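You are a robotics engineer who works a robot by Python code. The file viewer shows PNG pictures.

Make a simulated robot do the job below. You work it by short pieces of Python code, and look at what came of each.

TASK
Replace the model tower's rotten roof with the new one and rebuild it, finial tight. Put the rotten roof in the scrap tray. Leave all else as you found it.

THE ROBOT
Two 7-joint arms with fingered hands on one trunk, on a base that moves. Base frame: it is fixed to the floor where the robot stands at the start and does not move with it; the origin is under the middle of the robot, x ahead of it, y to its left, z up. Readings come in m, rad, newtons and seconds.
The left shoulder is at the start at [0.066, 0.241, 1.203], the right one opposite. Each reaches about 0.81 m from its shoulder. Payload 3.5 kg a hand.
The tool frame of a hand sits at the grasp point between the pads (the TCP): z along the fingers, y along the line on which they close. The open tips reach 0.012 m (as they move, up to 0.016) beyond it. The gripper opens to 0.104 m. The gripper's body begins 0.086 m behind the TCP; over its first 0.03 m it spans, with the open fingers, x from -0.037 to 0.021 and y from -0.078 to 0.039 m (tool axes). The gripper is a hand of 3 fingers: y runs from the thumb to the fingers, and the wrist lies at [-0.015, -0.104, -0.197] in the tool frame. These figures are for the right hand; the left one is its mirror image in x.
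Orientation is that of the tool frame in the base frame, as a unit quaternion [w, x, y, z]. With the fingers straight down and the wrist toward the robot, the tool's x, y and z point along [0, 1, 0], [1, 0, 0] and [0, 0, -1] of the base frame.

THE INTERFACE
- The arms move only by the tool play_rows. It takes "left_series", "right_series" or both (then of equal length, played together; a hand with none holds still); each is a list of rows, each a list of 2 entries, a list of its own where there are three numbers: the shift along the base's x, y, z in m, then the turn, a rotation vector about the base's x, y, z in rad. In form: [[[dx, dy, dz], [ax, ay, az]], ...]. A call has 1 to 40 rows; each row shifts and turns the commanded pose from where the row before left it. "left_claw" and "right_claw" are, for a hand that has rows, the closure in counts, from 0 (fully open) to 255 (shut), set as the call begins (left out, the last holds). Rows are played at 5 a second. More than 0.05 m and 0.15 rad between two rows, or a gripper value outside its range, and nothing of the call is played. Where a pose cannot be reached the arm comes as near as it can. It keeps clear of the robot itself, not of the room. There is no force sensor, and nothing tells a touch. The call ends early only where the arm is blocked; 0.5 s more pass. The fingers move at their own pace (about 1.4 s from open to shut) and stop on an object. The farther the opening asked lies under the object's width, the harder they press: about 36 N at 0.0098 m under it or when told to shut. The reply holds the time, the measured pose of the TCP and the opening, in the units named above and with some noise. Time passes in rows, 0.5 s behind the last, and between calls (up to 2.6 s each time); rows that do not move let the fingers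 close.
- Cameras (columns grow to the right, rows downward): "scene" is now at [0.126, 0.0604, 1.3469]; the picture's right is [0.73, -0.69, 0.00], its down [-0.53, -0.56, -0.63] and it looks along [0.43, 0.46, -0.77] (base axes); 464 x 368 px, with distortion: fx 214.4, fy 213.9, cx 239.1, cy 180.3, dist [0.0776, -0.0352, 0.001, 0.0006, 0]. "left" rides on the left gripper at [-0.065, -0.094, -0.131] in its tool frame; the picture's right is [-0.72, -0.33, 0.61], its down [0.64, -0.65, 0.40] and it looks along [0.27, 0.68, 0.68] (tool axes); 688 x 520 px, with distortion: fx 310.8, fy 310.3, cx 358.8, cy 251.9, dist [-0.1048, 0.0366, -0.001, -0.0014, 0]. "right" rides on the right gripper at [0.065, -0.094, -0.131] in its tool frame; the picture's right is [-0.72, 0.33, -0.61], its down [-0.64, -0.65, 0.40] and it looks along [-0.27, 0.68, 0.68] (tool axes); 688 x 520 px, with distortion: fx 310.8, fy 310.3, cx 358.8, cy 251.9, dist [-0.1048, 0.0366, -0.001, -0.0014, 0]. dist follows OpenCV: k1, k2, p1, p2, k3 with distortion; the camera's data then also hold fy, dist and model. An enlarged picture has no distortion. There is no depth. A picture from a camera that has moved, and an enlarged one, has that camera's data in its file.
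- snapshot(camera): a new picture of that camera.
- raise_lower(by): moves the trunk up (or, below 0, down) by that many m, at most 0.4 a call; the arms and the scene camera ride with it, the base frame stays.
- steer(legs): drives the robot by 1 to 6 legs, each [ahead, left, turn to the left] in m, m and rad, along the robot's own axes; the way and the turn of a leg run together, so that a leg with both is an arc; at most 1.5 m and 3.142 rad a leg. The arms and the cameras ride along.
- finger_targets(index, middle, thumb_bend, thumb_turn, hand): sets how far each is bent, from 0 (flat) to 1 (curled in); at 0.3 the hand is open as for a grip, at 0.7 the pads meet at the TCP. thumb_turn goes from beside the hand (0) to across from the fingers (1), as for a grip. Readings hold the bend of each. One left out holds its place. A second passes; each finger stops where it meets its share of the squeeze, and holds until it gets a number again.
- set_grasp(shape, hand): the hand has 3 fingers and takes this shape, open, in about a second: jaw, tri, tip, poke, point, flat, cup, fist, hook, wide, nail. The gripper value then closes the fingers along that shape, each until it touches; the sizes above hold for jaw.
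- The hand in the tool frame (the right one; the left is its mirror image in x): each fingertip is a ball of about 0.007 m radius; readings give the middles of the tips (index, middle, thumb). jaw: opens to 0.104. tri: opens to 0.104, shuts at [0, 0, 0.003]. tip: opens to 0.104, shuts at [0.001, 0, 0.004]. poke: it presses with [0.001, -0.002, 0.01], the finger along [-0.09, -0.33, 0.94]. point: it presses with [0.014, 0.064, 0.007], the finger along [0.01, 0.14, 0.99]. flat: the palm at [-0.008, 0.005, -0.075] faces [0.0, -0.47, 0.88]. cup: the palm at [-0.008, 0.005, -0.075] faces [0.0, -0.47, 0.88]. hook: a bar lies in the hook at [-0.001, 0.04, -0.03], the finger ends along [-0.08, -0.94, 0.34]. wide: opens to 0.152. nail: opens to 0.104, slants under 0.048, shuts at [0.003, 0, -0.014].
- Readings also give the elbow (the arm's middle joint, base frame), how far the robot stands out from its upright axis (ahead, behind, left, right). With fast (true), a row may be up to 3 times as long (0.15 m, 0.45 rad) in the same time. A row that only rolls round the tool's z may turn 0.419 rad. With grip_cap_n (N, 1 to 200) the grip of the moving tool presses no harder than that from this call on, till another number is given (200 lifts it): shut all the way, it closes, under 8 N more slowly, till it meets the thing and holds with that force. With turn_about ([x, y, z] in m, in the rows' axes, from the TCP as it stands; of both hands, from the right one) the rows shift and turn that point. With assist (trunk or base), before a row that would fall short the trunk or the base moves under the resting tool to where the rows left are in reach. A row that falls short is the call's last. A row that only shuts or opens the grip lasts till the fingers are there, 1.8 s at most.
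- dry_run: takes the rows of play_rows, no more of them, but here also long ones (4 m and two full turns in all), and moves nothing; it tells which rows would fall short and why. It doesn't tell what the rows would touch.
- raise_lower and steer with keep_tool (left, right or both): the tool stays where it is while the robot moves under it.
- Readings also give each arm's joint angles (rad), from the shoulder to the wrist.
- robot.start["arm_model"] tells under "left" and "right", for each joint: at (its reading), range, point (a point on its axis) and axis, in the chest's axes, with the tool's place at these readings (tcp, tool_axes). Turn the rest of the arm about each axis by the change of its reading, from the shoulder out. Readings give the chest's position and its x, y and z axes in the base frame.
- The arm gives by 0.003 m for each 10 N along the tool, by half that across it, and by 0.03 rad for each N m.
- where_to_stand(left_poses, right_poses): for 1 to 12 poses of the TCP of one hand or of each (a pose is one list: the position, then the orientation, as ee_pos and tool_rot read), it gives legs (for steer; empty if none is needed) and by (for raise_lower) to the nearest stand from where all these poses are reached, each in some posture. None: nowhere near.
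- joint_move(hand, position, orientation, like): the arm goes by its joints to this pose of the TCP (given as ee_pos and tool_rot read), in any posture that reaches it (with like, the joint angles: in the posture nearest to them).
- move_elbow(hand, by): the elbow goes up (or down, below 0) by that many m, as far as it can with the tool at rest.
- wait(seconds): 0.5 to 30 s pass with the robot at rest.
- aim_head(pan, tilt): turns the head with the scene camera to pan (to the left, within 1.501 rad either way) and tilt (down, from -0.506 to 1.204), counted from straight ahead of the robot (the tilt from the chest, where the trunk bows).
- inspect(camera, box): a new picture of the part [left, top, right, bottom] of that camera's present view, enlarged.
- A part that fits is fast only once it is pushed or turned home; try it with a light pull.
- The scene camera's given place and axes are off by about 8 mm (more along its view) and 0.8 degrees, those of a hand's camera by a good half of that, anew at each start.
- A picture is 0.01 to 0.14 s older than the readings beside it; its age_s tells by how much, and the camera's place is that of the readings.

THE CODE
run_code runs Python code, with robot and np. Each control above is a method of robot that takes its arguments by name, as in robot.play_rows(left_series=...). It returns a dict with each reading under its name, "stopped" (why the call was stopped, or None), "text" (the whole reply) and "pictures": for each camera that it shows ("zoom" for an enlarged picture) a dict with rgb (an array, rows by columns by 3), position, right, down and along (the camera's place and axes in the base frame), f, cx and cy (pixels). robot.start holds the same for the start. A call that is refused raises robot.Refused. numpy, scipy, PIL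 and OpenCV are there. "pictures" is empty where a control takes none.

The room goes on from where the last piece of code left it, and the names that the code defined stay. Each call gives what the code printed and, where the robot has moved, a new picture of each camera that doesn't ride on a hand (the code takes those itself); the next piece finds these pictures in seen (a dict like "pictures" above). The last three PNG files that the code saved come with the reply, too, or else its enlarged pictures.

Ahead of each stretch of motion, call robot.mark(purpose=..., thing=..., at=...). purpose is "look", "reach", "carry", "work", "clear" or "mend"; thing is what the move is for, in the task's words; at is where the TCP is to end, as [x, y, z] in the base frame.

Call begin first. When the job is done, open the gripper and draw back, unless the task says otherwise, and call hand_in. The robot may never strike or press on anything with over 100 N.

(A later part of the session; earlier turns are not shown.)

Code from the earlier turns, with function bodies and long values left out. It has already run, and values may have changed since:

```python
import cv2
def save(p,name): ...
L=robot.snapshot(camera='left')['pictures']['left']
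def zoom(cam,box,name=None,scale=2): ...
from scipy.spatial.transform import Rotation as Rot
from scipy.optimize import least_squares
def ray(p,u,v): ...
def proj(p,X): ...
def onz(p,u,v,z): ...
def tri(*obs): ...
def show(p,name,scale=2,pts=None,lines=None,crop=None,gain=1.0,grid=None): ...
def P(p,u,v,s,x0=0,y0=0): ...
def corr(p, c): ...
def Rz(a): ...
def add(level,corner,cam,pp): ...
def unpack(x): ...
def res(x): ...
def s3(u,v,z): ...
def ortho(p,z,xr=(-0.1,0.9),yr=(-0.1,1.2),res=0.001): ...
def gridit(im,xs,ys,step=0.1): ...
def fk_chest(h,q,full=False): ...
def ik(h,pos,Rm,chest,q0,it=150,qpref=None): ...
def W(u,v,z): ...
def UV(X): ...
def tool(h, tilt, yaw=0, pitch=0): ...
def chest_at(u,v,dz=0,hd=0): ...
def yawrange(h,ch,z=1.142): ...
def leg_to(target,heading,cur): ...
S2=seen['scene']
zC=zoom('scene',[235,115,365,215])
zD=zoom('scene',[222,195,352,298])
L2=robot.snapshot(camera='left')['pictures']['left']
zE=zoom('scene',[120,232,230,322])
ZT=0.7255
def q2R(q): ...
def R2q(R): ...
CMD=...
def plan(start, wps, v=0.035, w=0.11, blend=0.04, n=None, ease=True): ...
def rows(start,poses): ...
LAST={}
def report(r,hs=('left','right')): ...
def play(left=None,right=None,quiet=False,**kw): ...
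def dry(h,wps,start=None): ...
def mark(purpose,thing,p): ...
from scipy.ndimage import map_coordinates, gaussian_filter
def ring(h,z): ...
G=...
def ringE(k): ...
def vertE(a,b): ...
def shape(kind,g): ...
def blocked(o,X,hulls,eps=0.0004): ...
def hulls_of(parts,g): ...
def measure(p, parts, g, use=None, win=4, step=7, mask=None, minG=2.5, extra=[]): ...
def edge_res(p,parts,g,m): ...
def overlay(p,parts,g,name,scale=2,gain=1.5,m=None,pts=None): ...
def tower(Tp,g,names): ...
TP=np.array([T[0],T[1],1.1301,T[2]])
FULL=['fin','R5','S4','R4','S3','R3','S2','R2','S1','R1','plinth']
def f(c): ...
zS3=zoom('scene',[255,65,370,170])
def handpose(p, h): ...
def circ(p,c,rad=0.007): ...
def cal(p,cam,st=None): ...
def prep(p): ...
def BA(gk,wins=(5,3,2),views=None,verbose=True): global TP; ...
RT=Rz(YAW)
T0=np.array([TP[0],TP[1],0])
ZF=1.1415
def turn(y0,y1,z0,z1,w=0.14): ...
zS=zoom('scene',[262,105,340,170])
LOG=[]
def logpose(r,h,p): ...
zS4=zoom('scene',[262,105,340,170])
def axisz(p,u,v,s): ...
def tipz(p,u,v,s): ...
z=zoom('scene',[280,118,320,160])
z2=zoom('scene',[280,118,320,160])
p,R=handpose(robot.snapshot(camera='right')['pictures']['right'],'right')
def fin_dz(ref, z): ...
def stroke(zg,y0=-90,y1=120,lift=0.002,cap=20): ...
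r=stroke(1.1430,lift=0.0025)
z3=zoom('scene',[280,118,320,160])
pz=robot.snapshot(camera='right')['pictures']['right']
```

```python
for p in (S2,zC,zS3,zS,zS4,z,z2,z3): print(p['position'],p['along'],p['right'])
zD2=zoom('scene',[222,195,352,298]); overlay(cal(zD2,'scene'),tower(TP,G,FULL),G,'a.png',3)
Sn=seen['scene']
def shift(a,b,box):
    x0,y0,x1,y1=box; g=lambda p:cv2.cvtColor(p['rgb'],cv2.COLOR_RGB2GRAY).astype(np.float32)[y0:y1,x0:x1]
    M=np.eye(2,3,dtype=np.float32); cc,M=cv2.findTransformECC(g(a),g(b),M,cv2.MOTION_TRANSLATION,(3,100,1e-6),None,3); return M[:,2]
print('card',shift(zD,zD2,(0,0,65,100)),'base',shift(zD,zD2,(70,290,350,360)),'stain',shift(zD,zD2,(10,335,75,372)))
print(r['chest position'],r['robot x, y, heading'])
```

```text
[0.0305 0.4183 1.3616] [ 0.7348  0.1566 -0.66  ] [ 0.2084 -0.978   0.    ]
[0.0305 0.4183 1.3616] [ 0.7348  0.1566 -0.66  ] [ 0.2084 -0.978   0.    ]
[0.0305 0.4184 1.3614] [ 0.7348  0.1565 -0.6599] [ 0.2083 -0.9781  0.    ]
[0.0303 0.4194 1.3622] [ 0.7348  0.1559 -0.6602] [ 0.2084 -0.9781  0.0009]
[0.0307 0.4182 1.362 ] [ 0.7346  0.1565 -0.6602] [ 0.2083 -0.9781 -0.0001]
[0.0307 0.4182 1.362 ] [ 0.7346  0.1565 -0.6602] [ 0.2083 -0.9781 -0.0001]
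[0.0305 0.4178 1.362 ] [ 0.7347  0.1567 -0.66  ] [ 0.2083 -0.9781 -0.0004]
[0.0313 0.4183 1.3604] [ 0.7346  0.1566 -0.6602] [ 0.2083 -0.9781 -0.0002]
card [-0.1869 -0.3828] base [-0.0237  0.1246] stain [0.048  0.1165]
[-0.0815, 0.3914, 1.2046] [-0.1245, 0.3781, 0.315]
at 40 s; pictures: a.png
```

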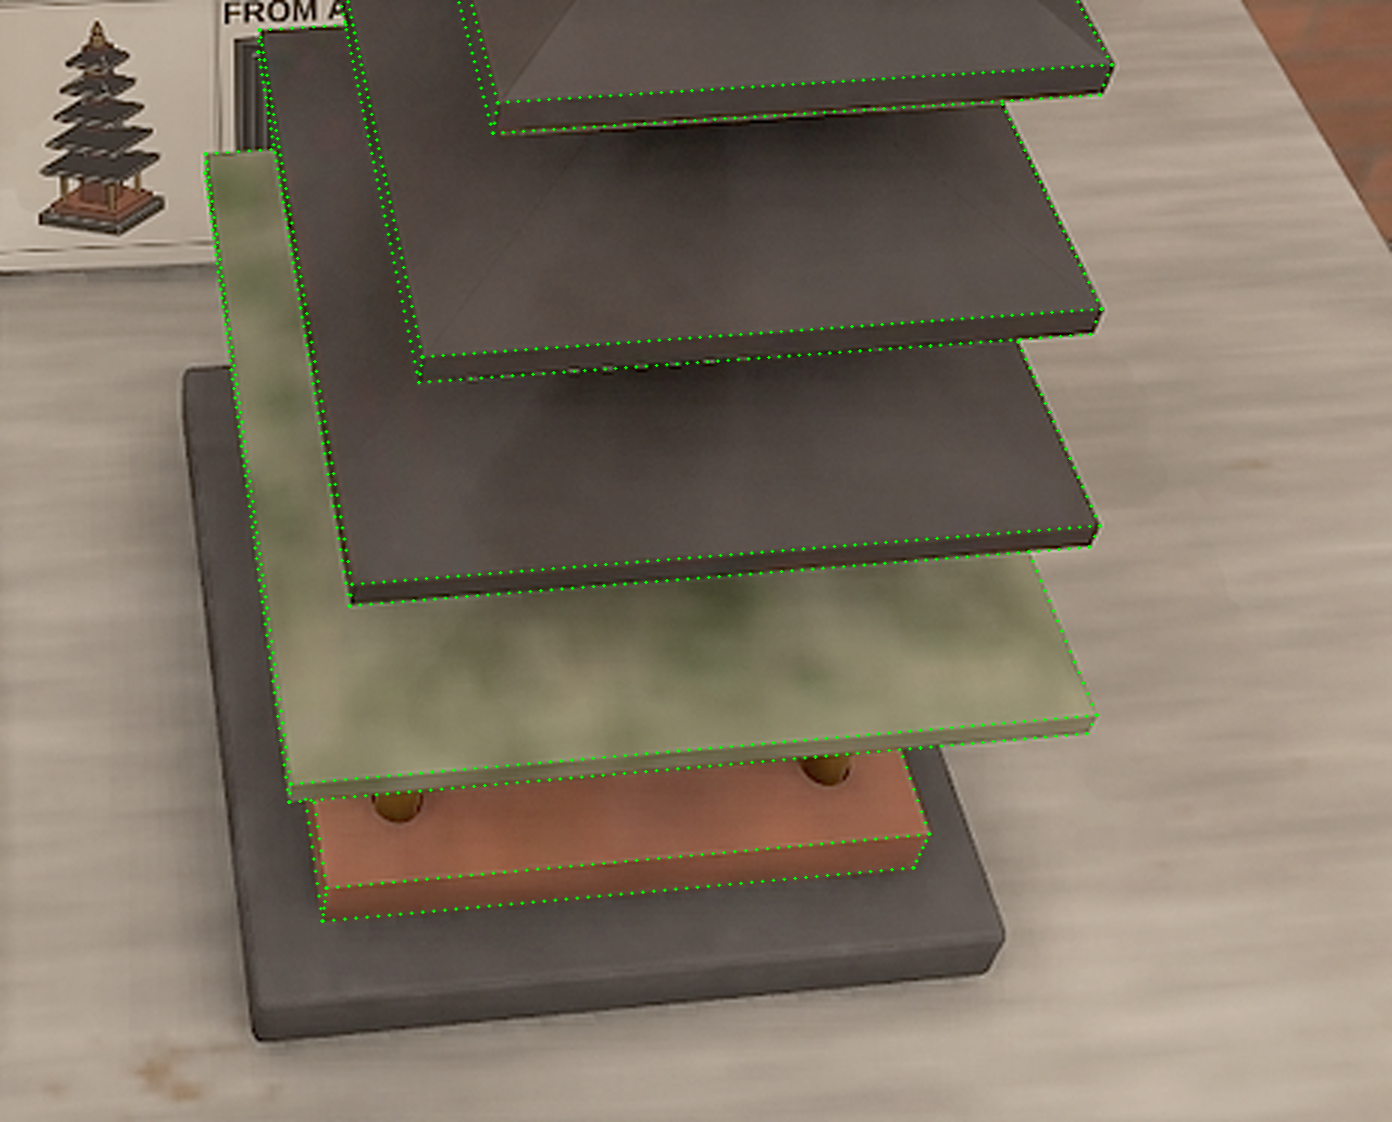

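```python
def tip_height(p=None):
    p=p or zoom('scene',[280,112,320,154]); pc=cal(p,'scene')
    zs=np.arange(1.176,1.200,0.00005); 
    q=proj(pc,[W(0,0,z) for z in zs]); im=p['rgb'].astype(float)
    val=np.mean([map_coordinates(im[:,:,2]/(im[:,:,0]+im[:,:,1]+1),[q[:,1],q[:,0]+d],order=1) for d in (-2,0,2)],0)
    g=np.gradient(gaussian_filter(val,6)); return zs[g.argmax()],p
print([round(tip_height(p)[0],4) for p in (z,z2,z3)])
prev=tip_height(z3)[0]; zg=1.1430; NSTROKE=2
for k in range(3):
    zg+=0.0006
    r=stroke(zg,lift=0.003); NSTROKE+=1
    th,p=tip_height(); pz=robot.snapshot(camera='right')['pictures']['right']; logpose(r,'right',pz)
    print('tip',round(th,4),'rise',round(th-prev,4),'hand',UV(handpose(pz,'right')[0]),CMD['right'][0][2])
    d=th-prev; prev=th
    if d>0.0014 or d<0.0002 or r['stopped']: break
show(p,'a.png',3,gain=1.6)
```

```text
[np.float64(1.1844), np.float64(1.1843), np.float64(1.1832)]
grip 0.0232
right uvz [0.0001 0.0009 1.1442] err mm [ 0.1  0.9 -2.4] rot err deg [ 0.11  0.01 -0.08] w 0.0183 q [1.976, 0.555, -1.578, 1.168, 2.382, -1.677, -1.353]
tip 1.1855 rise 0.0023 hand [-0.0006  0.0023  1.1449] 1.1465999999999998
at 53 s; pictures: scene, a.png
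```

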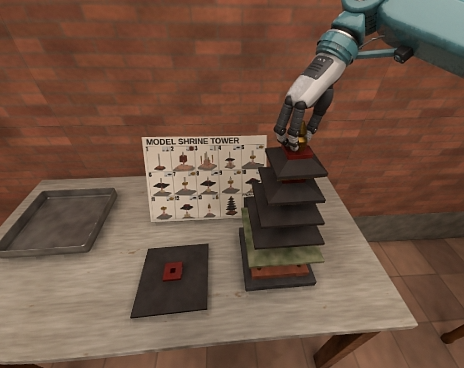

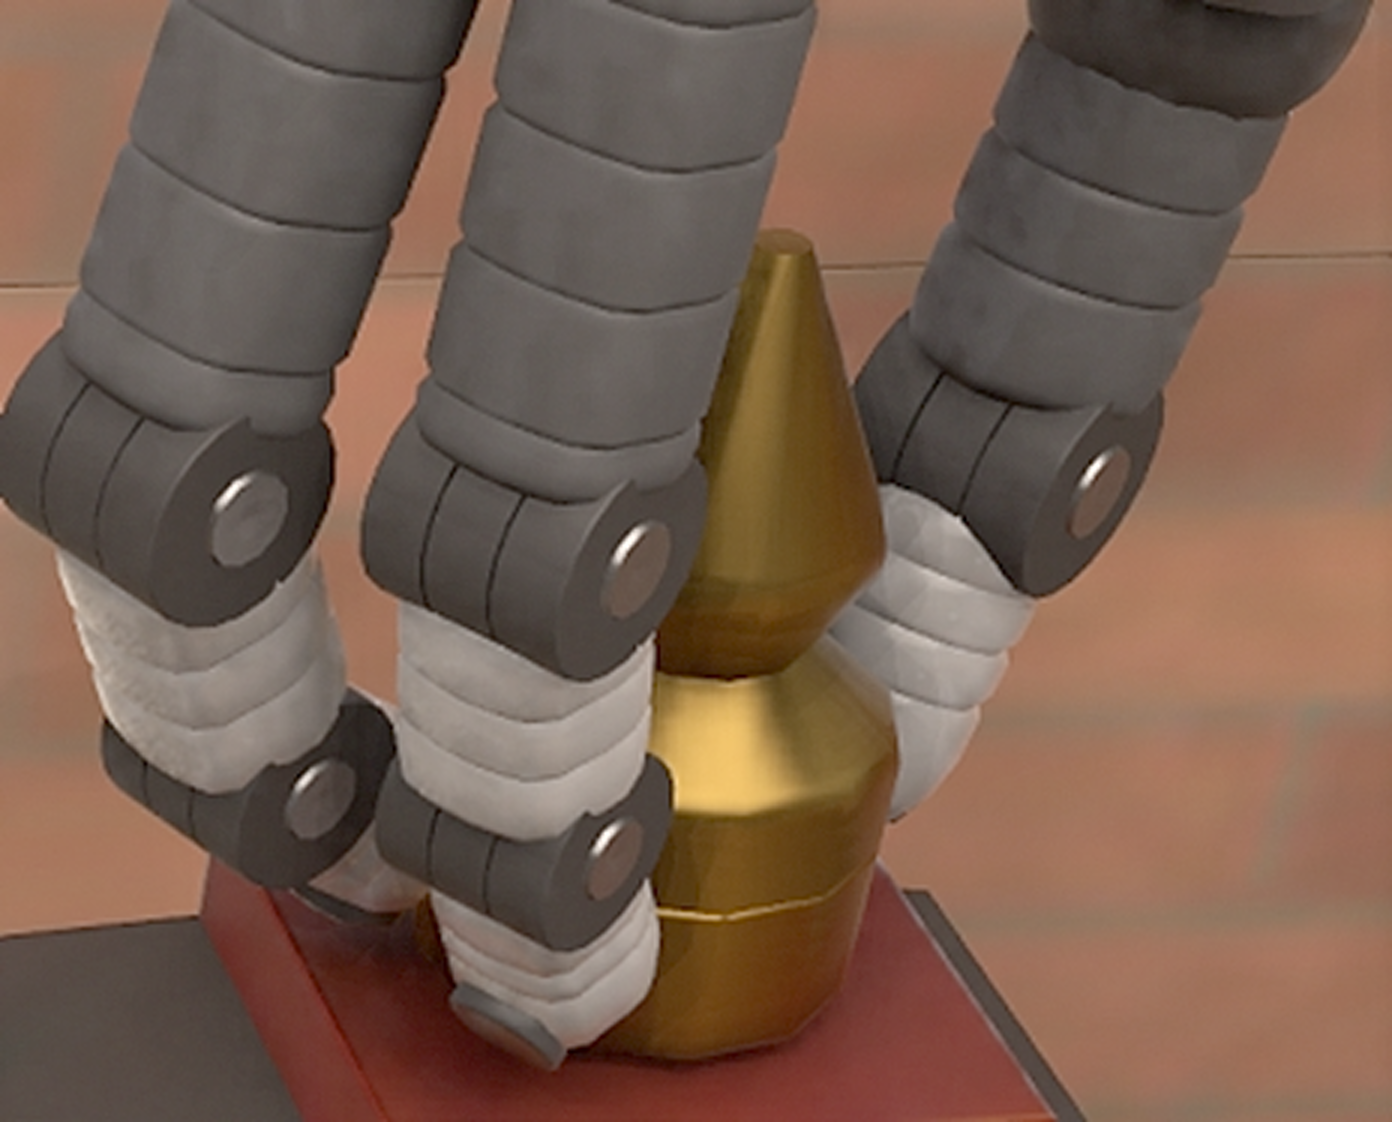

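```python
def tip_height(p=None):
    p=p or zoom('scene',[280,112,320,154]); pc=cal(p,'scene')
    zs=np.arange(1.178,1.200,0.00005)
    q=proj(pc,[W(0,0,z) for z in zs]); im=p['rgb'].astype(float)
    ch=[np.mean([map_coordinates(im[:,:,c],[q[:,1],q[:,0]+d],order=1) for d in (-2,0,2)],0) for c in range(3)]
    val=gaussian_filter(ch[2]/(ch[0]+ch[1]+1),3)
    lo,hi=np.median(val[:40]),np.median(val[-60:]); k=np.where(val<(lo+hi)/2)[0].max()
    return zs[k],p
print([round(tip_height(pp)[0],4) for pp in (z,z2,z3,p)])
prev=tip_height(p)[0]
for k in range(3):
    zg+=0.0006
    r=stroke(zg,lift=0.003); NSTROKE+=1
    th,p=tip_height(); pz=robot.snapshot(camera='right')['pictures']['right']; logpose(r,'right',pz)
    print('tip',round(th,4),'rise',round(th-prev,4),'hand',UV(handpose(pz,'right')[0]),CMD['right'][0][2])
    d=th-prev; prev=th
    if d>0.0013 or d<0.0002 or r['stopped']: break
show(p,'a.png',3,gain=1.6); print(NSTROKE)
```

```text
[np.float64(1.2), np.float64(1.2), np.float64(1.2), np.float64(1.1854)]
grip 0.025
right uvz [0.0004 0.0017 1.1438] err mm [ 0.4  1.7 -3.4] rot err deg [ 0.28 -0.43  0.02] w 0.021 q [1.965, 0.553, -1.573, 1.164, 2.372, -1.674, -1.361]
tip 1.1859 rise 0.0006 hand [0.0008 0.003  1.1444] 1.1471999999999998
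grip 0.0262
right uvz [ 0.0001 -0.0005  1.1464] err mm [ 0.1 -0.5 -1.4] rot err deg [ 0.26 -0.32  0.17] w 0.0231 q [1.965, 0.552, -1.557, 1.161, 2.368, -1.689, -1.354]
tip 1.1866 rise 0.0007 hand [-0.0017  0.0006  1.1464] 1.1477999999999997
grip 0.026
right uvz [0.0003 0.     1.1453] err mm [ 0.3  0.  -3.1] rot err deg [ 0.14 -0.22  0.17] w 0.0233 q [1.977, 0.55, -1.578, 1.159, 2.384, -1.682, -1.36]
tip 1.1872 rise 0.0007 hand [0.0004 0.0023 1.146 ] 1.1483999999999996
6
at 93 s; pictures: scene, a.png
```

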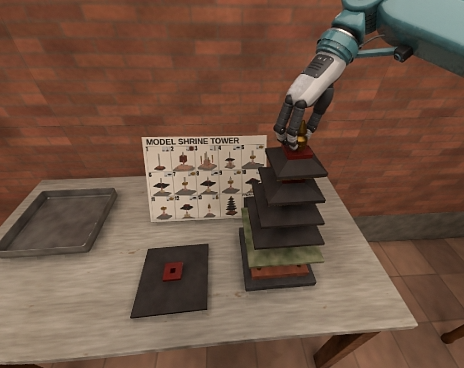

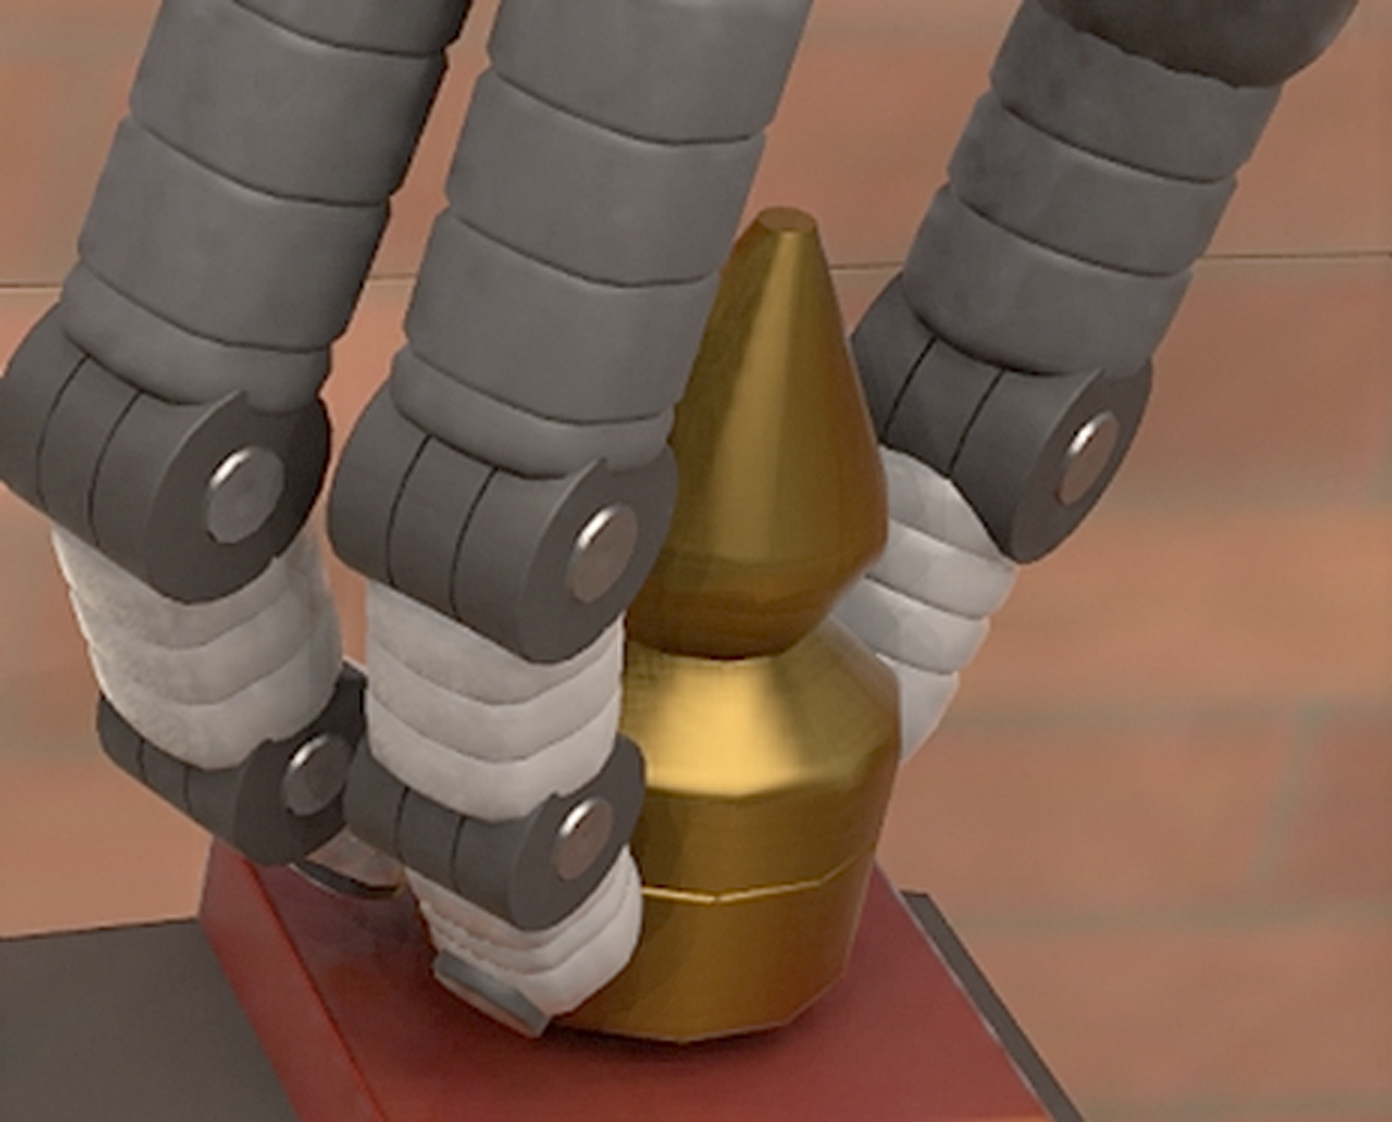

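```python
for k in range(4):
    zg+=0.0006
    r=stroke(zg,lift=0.003); NSTROKE+=1
    th,p=tip_height(); pz=robot.snapshot(camera='right')['pictures']['right']; logpose(r,'right',pz)
    print('tip',round(th,4),'rise',round(th-prev,4),'hand',UV(handpose(pz,'right')[0]),CMD['right'][0][2])
    d=th-prev; prev=th
    if d>0.0013 or d<0.0002 or r['stopped']: break
show(p,'a.png',3,gain=1.6); print(NSTROKE)
```

```text
grip 0.025
right uvz [-0.0003 -0.0006  1.1473] err mm [-0.3 -0.6 -1.7] rot err deg [-0.14  0.22  0.17] w 0.0221 q [1.969, 0.543, -1.573, 1.145, 2.377, -1.693, -1.361]
tip 1.1896 rise 0.0024 hand [0.001  0.0002 1.1467] 1.1489999999999996
7
at 107 s; pictures: scene, a.png
```

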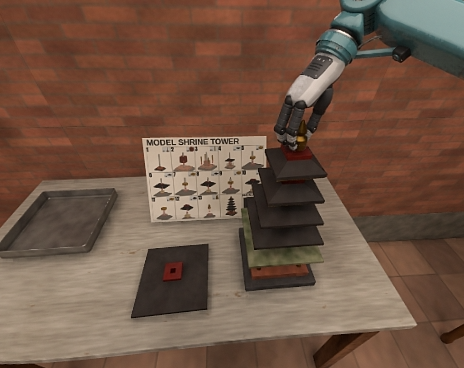

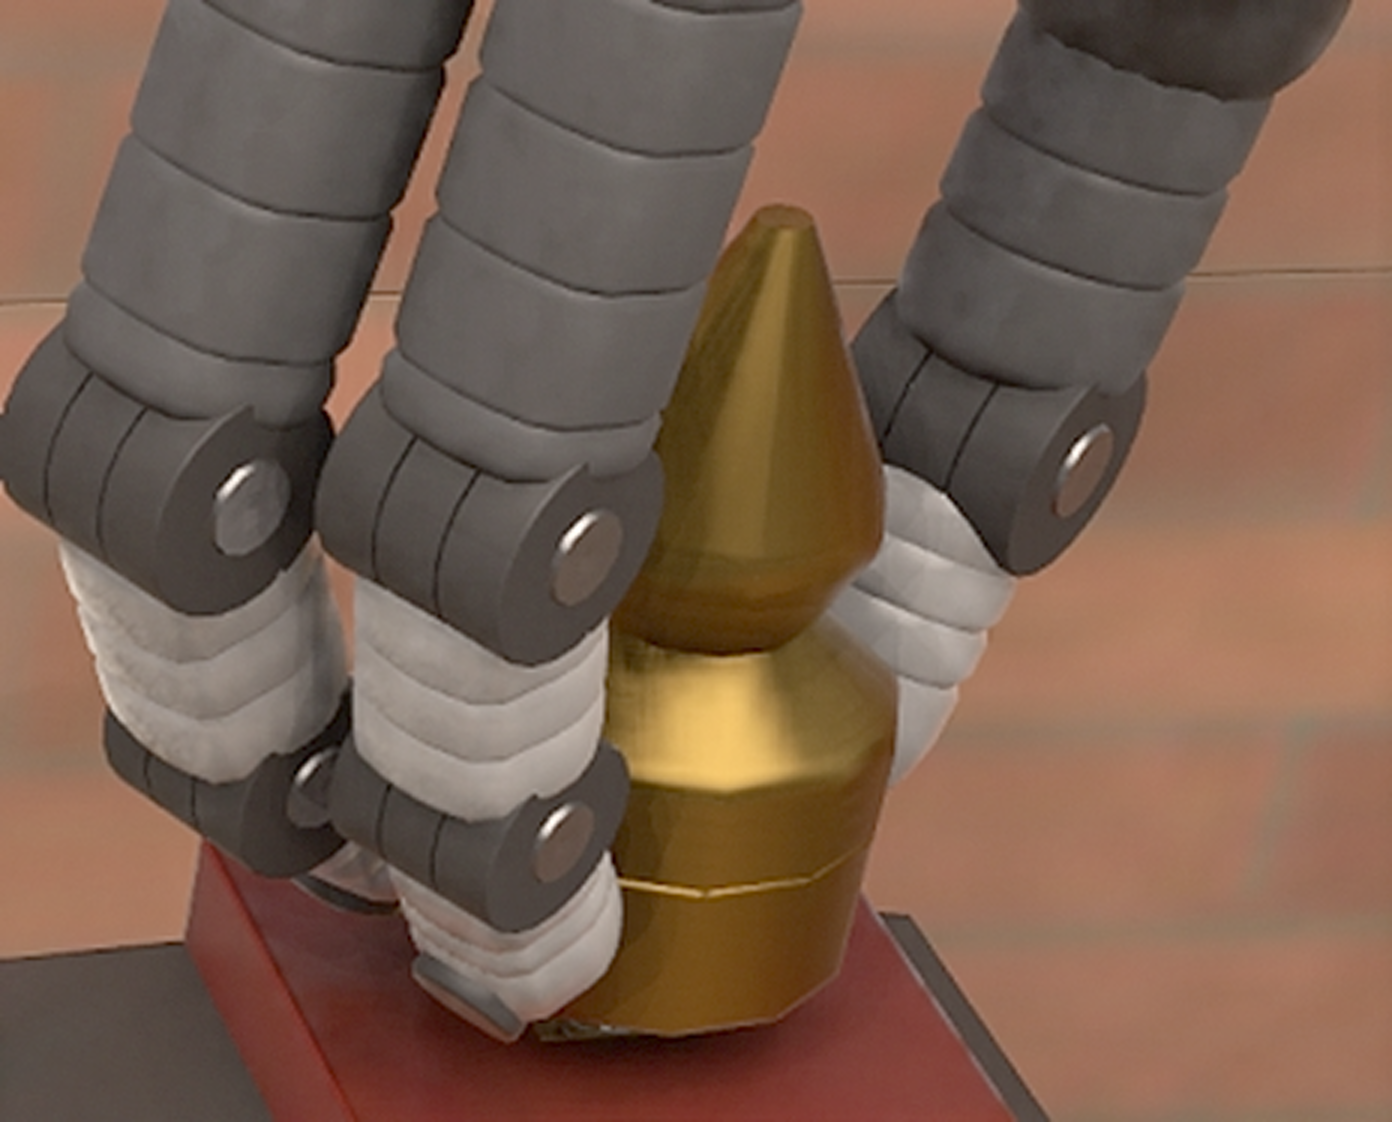

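```python
zFin_ref=zoom('right',[230,215,450,400]); 
mark('carry','finial',W(-0.13,-0.15,ZT+0.016))
z0=CMD['right'][0][2]
r=play(right=[(W(0,0,z0+d),tool('right',0,120)) for d in (0.002,0.004,0.007)])
th,p=tip_height(); print(th); show(p,'a.png',3,gain=1.6); pz=robot.snapshot(camera='right')['pictures']['right']; logpose(r,'right',pz); print(UV(handpose(pz,'right')[0]),CMD['right'][0][2])
for h,pos,R,c,cm in LOG: print(np.round(1000*(UV(pos)-UV(cm[0])),1),np.round(1000*(UV(handpose(c,h)[0])-UV(cm[0])),1),np.round(1000*R.T@(c['position']-pos),1))
```

```text
right uvz [ 0.     -0.0007  1.1534] err mm [ 0.  -0.7 -2.6] rot err deg [-0.13  0.1   0.02] w 0.0236 q [2.012, 0.538, -1.62, 1.133, 2.416, -1.693, -1.367]
1.1961500000000382
[ 0.0002 -0.0001  1.1541] 1.1559999999999995
[ 0.   2.  -1.3] [ 1.3  1.  -0.5] [  63.9  -93.8 -131.4]
[-1.6 -0.1  0.2] [-1.9  1.2 -0.7] [  64.   -93.6 -129.9]
[-0.5 -0.6 -1.2] [-0.7  1.6 -1.5] [  64.4  -93.1 -130. ]
[ 0.1  0.9 -2.4] [-0.6  2.3 -1.7] [  65.2  -93.3 -131.2]
[ 0.4  1.7 -3.4] [ 0.8  3.  -2.8] [  64.   -93.8 -131.2]
[ 0.1 -0.5 -1.4] [-1.7  0.6 -1.4] [  65.6  -93.  -130.8]
[ 0.3  0.  -3.1] [ 0.4  2.3 -2.4] [  63.4  -93.3 -131.2]
[-0.3 -0.6 -1.7] [ 1.   0.2 -2.3] [  63.6  -95.  -129.8]
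[ 0.  -0.7 -2.6] [ 0.2 -0.1 -1.9] [  64.9  -94.  -131.4]
at 108 s; pictures: scene, a.png
```

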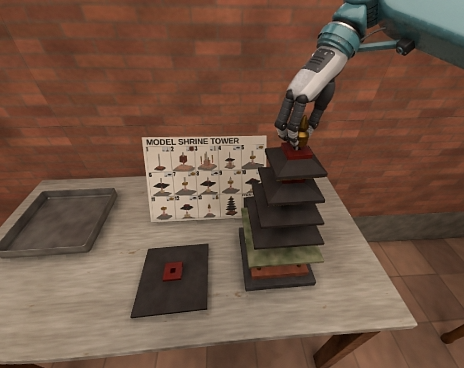

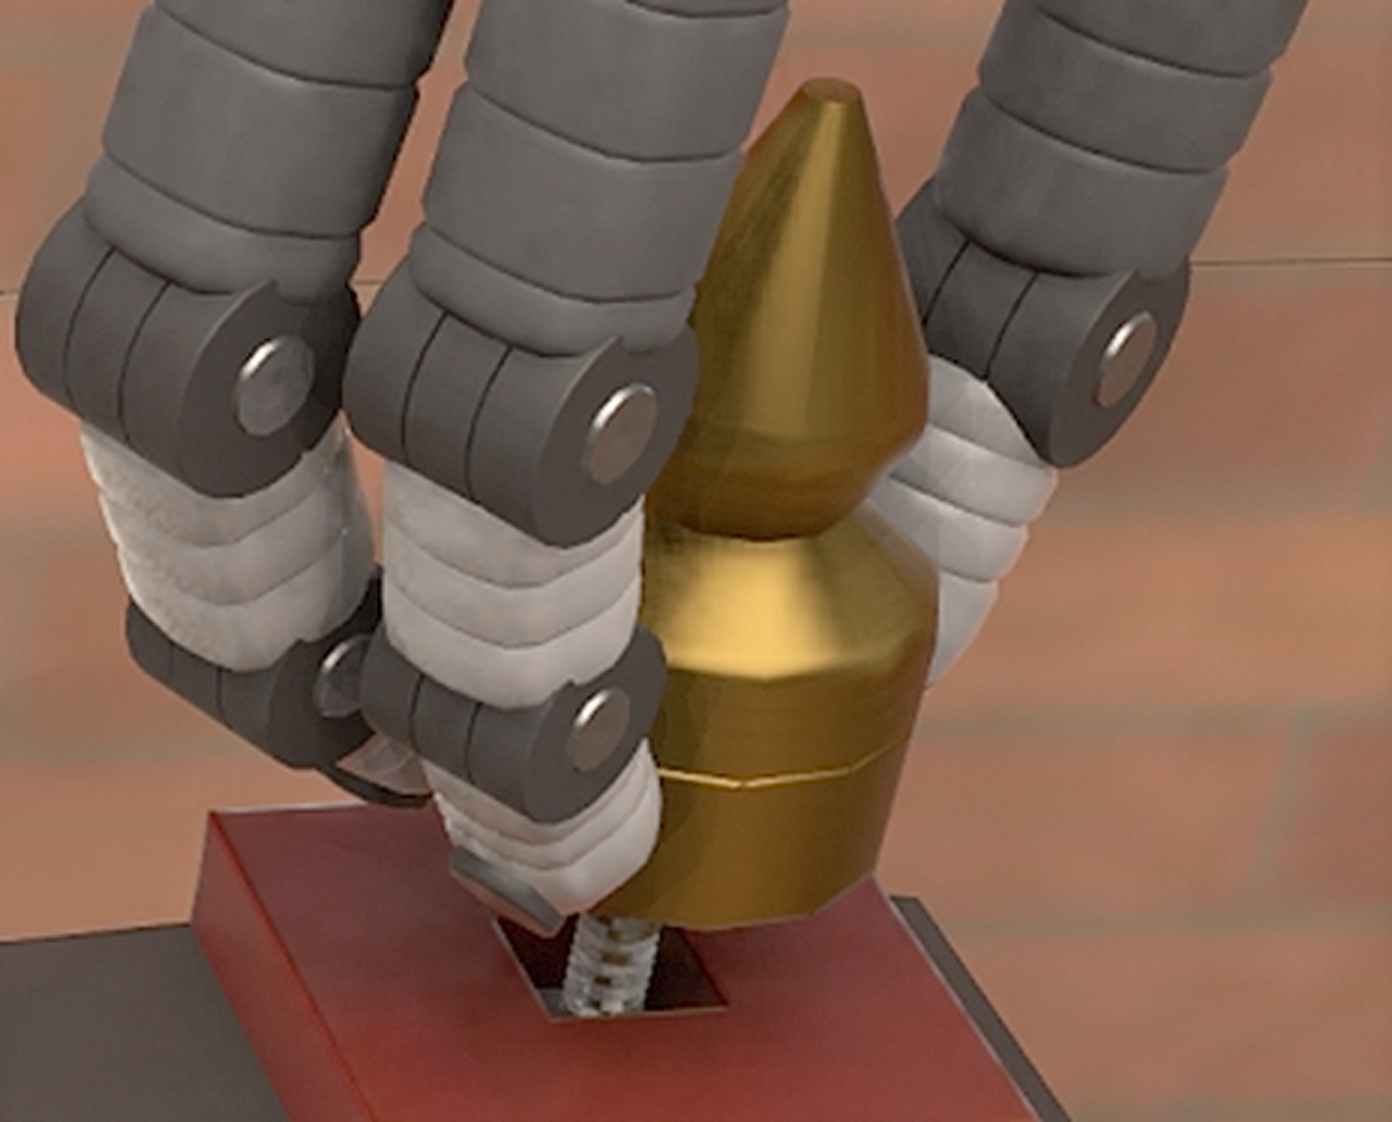

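```python
def fitpose(kind,pose,views,others={},wins=(8,5,3,2),dof=(0,1,2,3,4,5),sig=(0.005,0.005,0.005,0.05,0.05,0.05),step=8,gk=(),verbose=True,minG=2.5):
    # views: list of (corrected picture, mask)
    pos0,R0=pose; dof=list(dof); x=np.zeros(len(dof)+len(gk)); g0=dict(G)
    def mk(x):
        d=np.zeros(6); d[dof]=x[:len(dof)]; g=dict(g0); g.update({k:g0[k]+x[len(dof)+i] for i,k in enumerate(gk)})
        return (pos0+RT@d[:3],Rot.from_rotvec(RT@d[3:]).as_matrix()@R0),g
    for p,_ in views: prep(p)
    for win in wins:
        ps,g=mk(x); ms=[measure(p,{**others,kind:ps},g,use=[kind],win=win,step=step,mask=mk_,minG=minG) for p,mk_ in views]
        def f(x):
            ps,g=mk(x); R=[]
            for (p,_),m in zip(views,ms):
                e=edge_res(p,{kind:ps},g,m)/max(0.6,win/4); R.append(0.5*np.sign(e)*np.sqrt(np.log1p(e*e)))
            R.append(x/np.r_[np.array(sig)[dof],[0.003]*len(gk)]); return np.concatenate(R)
        s=least_squares(f,x,x_scale=0.001,max_nfev=25); x=s.x
    ps,g=mk(x)
    if verbose:
        sd=np.sqrt(np.diag(np.linalg.inv(s.jac.T@s.jac)))
        es=[edge_res(p,{kind:ps},g,m) for (p,_),m in zip(views,ms)]
        print(kind,'uvz',UV(ps[0]),'rot',np.round(np.degrees(Rot.from_matrix(RT.T@ps[1]).as_rotvec()),2),'sd',np.round(sd*1000,2),[(len(e),round(float(np.median(np.abs(e))),2)) for e in es if len(e)],{k:round(g[k],5) for k in gk})
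    return (ps,g) if gk else ps
X,e=tri(P(cal(zE,'scene'),665,488,3),P(cal(L2,'left'),642,145,1),P(cal(L,'left'),806,995,2)); print(UV(X),e)
zN=zoom('left',[525,75,688,260])
NEW=fitpose('R1',(X,RT),[(cal(zE,'scene'),None),(cal(zN,'left'),None),(cal(L,'left'),None)],dof=(0,1,2,5))
NEW2,g=fitpose('R1',NEW,[(cal(zE,'scene'),None),(cal(zN,'left'),None)],dof=(0,1,2,5),gk=('hc','hh','h1','tc','rise'),wins=(3,2))
overlay(cal(zN,'left'),{'R1':NEW},G,'a.png'); overlay(cal(zE,'scene'),{'R1':NEW},G,'b.png',3)
mark('reach','top roof',W(0,0,1.126))
r=robot.set_grasp(shape='tip',hand='left'); print(r['left_fingertips'],r['left_bend'],r['left_grip_width'])
show(robot.snapshot(camera='left')['pictures']['left'],'c.png',2,gain=1.5)
```

```text
[-0.0392  0.2999  0.7593] [0.00041381978856179627, 0.0003415177551192508, 0.00029489572027627904]
R1 uvz [-0.0395  0.2997  0.7596] rot [0.   0.   0.01] sd [0.09 0.06 0.13 0.87] [(236, 0.36), (217, 0.42), (59, 0.27)] {}
R1 uvz [-0.0397  0.2997  0.7599] rot [0.   0.   0.03] sd [0.1  0.06 0.2  0.9  0.09 0.19 0.05 0.38 0.36] [(235, 0.61), (217, 0.23)] {'hc': np.float64(0.02398), 'hh': np.float64(0.00669), 'h1': np.float64(0.09484), 'tc': np.float64(0.01), 'rise': np.float64(0.01889)}
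[[-0.0002, 0.0576, 0.0021], [0.0088, -0.0034, -0.0424], [-0.0002, -0.0585, 0.002]] [0.31, 0.9, 0.3, 0.97] 0.0979
at 109 s; pictures: scene, a.png, b.png, c.png
```

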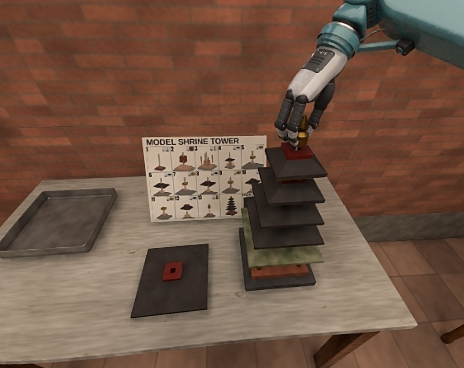

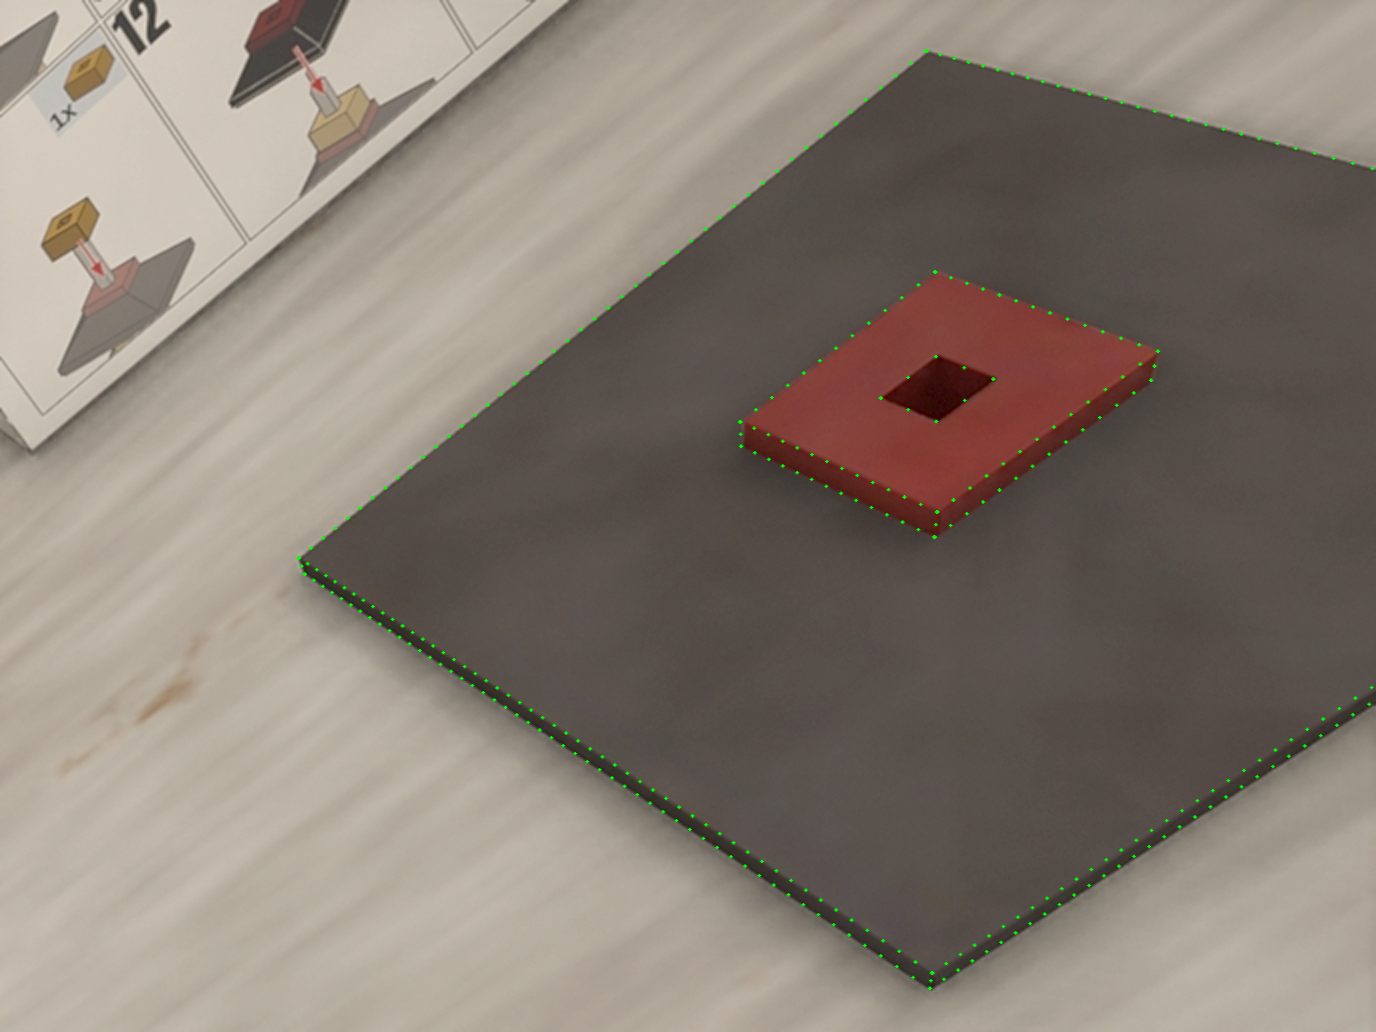

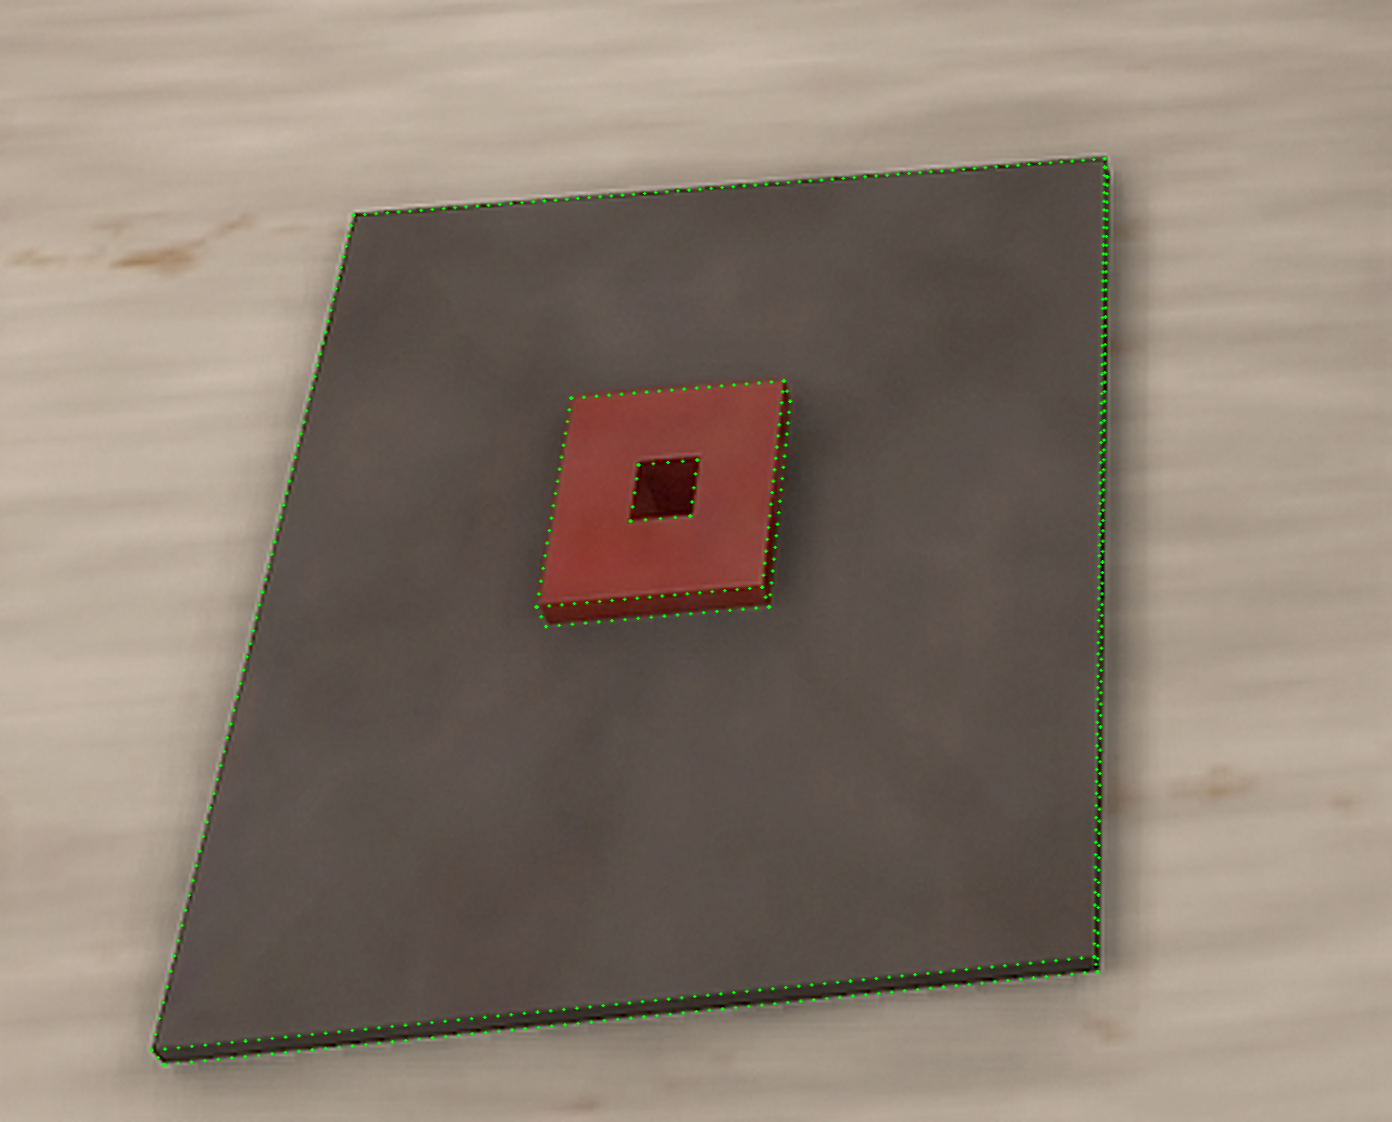

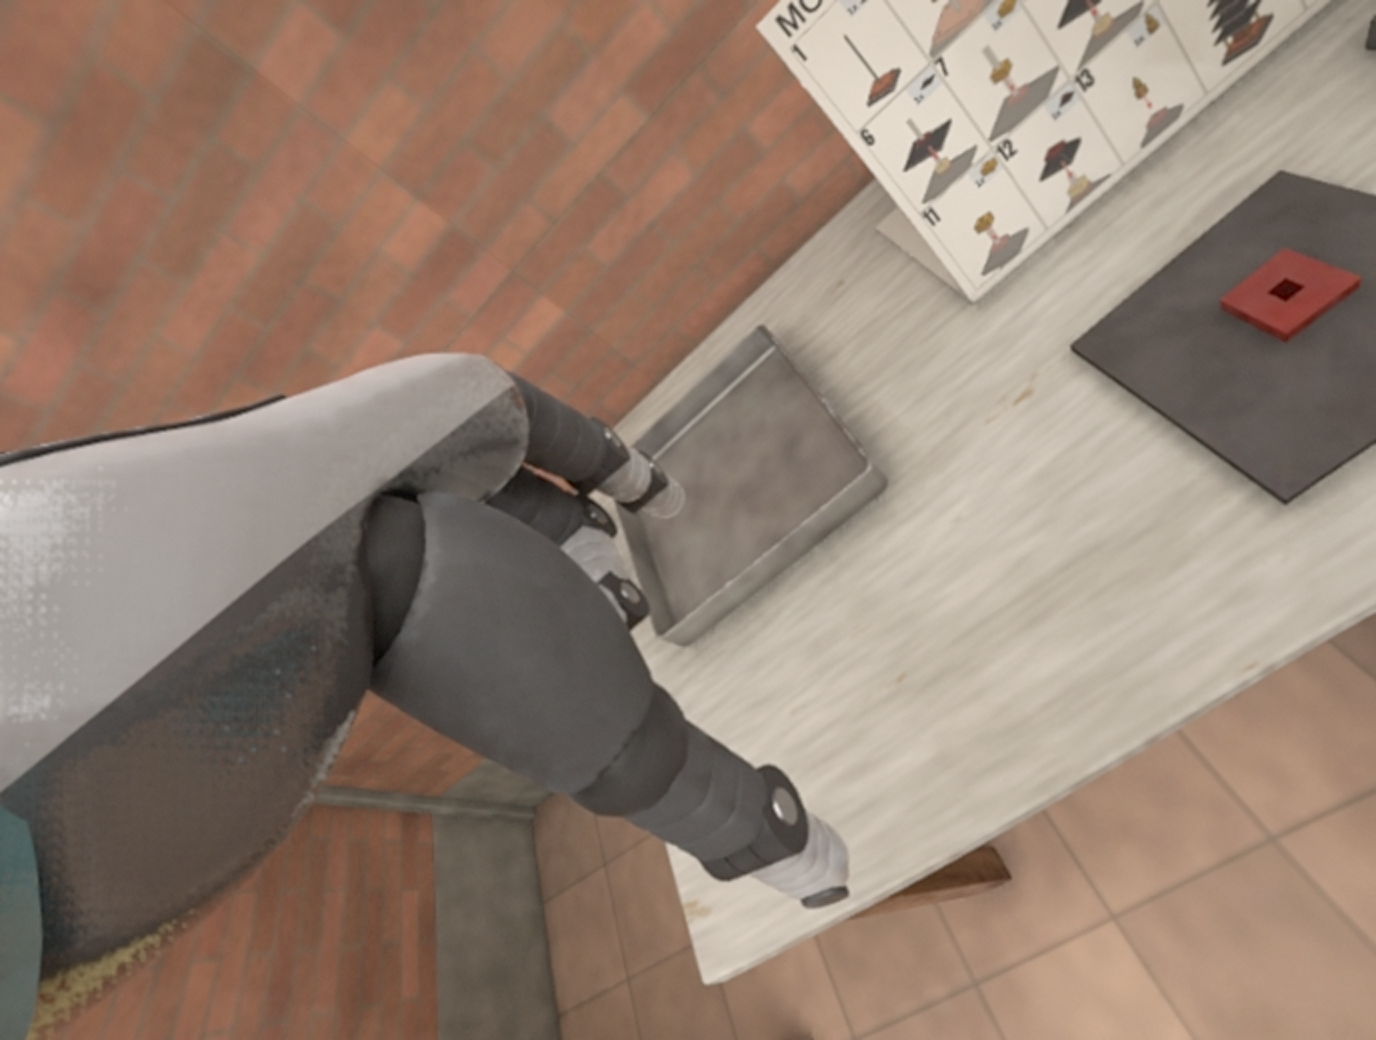

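```python
ZT=0.722; G['hh']=0.0067
FIN=(0.05,-0.24); TL=35
wr=[(W(0,0,1.175),tool('right',0,120)),(W(0.03,-0.22,1.15),tool('right',0,65)),(W(*FIN,0.765),tool('right',0,20))]
dry('right',wr+[(W(*FIN,0.7365),tool('right',0,20))])
RL=tool('left',TL)
wl=[(W(-0.08,0.3,1.16),tool('left',25)),(W(0,0.03,1.17),RL)]
dry('left',wl+[(W(0,0,1.126),RL),(W(0,0,1.2),RL)])
dry('left',wl+[(W(0,0,0.875),RL)])
```

```text
every row is in reach
right fingertips at the last pose, as now bent (base frame): [[0.528, 0.185, 0.731], [0.536, 0.17, 0.731], [0.501, 0.156, 0.733]]
left hand would fall short: row 2, 3, 4 (row 2: joint 2 at its end (1 is at the shoulder); short by 0.123 m and 0.07 rad; another posture of the arm reaches the last pose; with assist the robot looks for a place from which the rows are in reach)
left fingertips at the last pose, as now bent (base frame): [[0.453, 0.399, 1.198], [0.384, 0.414, 1.233], [0.34, 0.363, 1.198]]
left hand would fall short: row 2, 3 (row 2: joint 2 at its end (1 is at the shoulder); short by 0.123 m and 0.07 rad; another posture of the arm reaches the last pose; with assist the robot looks for a place from which the rows are in reach)
left fingertips at the last pose, as now bent (base frame): [[0.453, 0.399, 0.873], [0.384, 0.414, 0.908], [0.34, 0.363, 0.873]]
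at 112 s; pictures: scene
```

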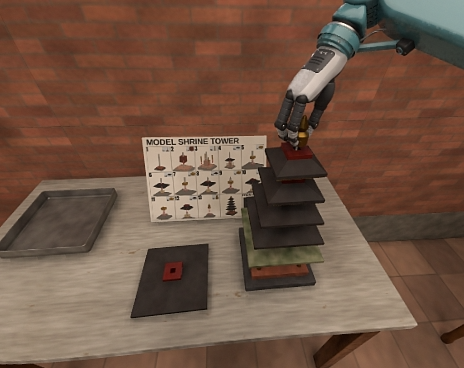

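```python
def chest_now(r=None):
    r=r or LAST['r']; return np.array(r['chest position']),Rot.from_matrix(np.array(r['chest axes']).T).as_matrix()
ch=chest_now(); qL=np.array(LAST['r']['left_joint angles'])
for tg in [(0,0.06,1.2),(-0.03,0.15,1.2)]:
    q,e,m,el=ik('left',W(*tg),RL,ch,np.array([1.75,0.15,-1.25,1.65,1.0,-1.27,1.8])); print(q,e,m,UV(el))
    for t in np.linspace(0,1,9):
        p,R,pts,_=fk_chest('left',qL+(q-qL)*t,True); print('   ',UV(ch[0]+ch[1]@p),UV(ch[0]+ch[1]@pts[3]))
mark('carry','finial',W(*FIN,0.7365))
ps=plan(CMD['right'],wr,blend=0.08); ps+=plan(ps[-1],[(W(*FIN,0.742),tool('right',0,20))],v=0.012)
r=play(right=ps)
pz=robot.snapshot(camera='right')['pictures']['right']; logpose(r,'right',pz); print(UV(handpose(pz,'right')[0]))
q=proj(cal(S2,'scene'),W(*FIN,0.75))[0]; z=zoom('scene',[q[0]-35,q[1]-32,q[0]+35,q[1]+24]); show(z,'a.png',3,gain=1.5,pts=[W(*FIN,ZT)])
```

```text
[ 1.9161  0.2787 -1.3232  1.7446  1.184  -1.2653  1.7523] 5.926820517567489e-17 0.6801261975539523 [-0.1441  0.4512  1.2741]
    [-0.1708  0.6172  1.051 ] [-0.4742  0.6544  1.0525]
    [-0.1175  0.5612  1.0413] [-0.4286  0.637   1.0213]
    [-0.0639  0.489   1.0533] [-0.3717  0.6161  1.0056]
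    [-0.0209  0.4046  1.0843] [-0.3093  0.592   1.0093]
    [0.0034 0.3142 1.1255] [-0.2489  0.5654  1.0336]
    [0.0076 0.2258 1.1646] [-0.1973  0.537   1.0769]
    [-0.001   0.1482  1.1904] [-0.1604  0.5079  1.1352]
    [-0.0085  0.0905  1.1996] [-0.1421  0.479   1.203 ]
    [-0.    0.06  1.2 ] [-0.1441  0.4512  1.2741]
[ 1.9153  0.5876 -1.2843  2.0328  1.2765 -1.2724  1.7384] 2.362355647824242e-16 0.4804946530262857 [-0.175   0.5392  1.2682]
    [-0.1708  0.6172  1.051 ] [-0.4742  0.6544  1.0525]
    [-0.1201  0.5573  1.0524] [-0.4279  0.6439  1.0308]
    [-0.0754  0.4882  1.0716] [-0.375   0.6314  1.0232]
    [-0.0435  0.4138  1.1033] [-0.3201  0.6173  1.0315]
    [-0.0275  0.3392  1.1394] [-0.2683  0.602   1.0559]
    [-0.0258  0.2699  1.171 ] [-0.2244  0.5859  1.0951]
    [-0.0319  0.2116  1.1915] [-0.1925  0.5697  1.1462]
    [-0.0363  0.1699  1.1996] [-0.1754  0.5539  1.2053]
    [-0.03  0.15  1.2 ] [-0.175   0.5392  1.2682]
right uvz [ 0.0469 -0.2395  0.7425] err mm [-3.1  0.5  0.5] rot err deg [-0.    0.16  0.17] w 0.0229 q [1.368, 0.951, -2.026, 1.204, 1.906, -0.19, -0.316]
[ 0.0495 -0.2385  0.7421]
at 118 s; pictures: scene, a.png
```

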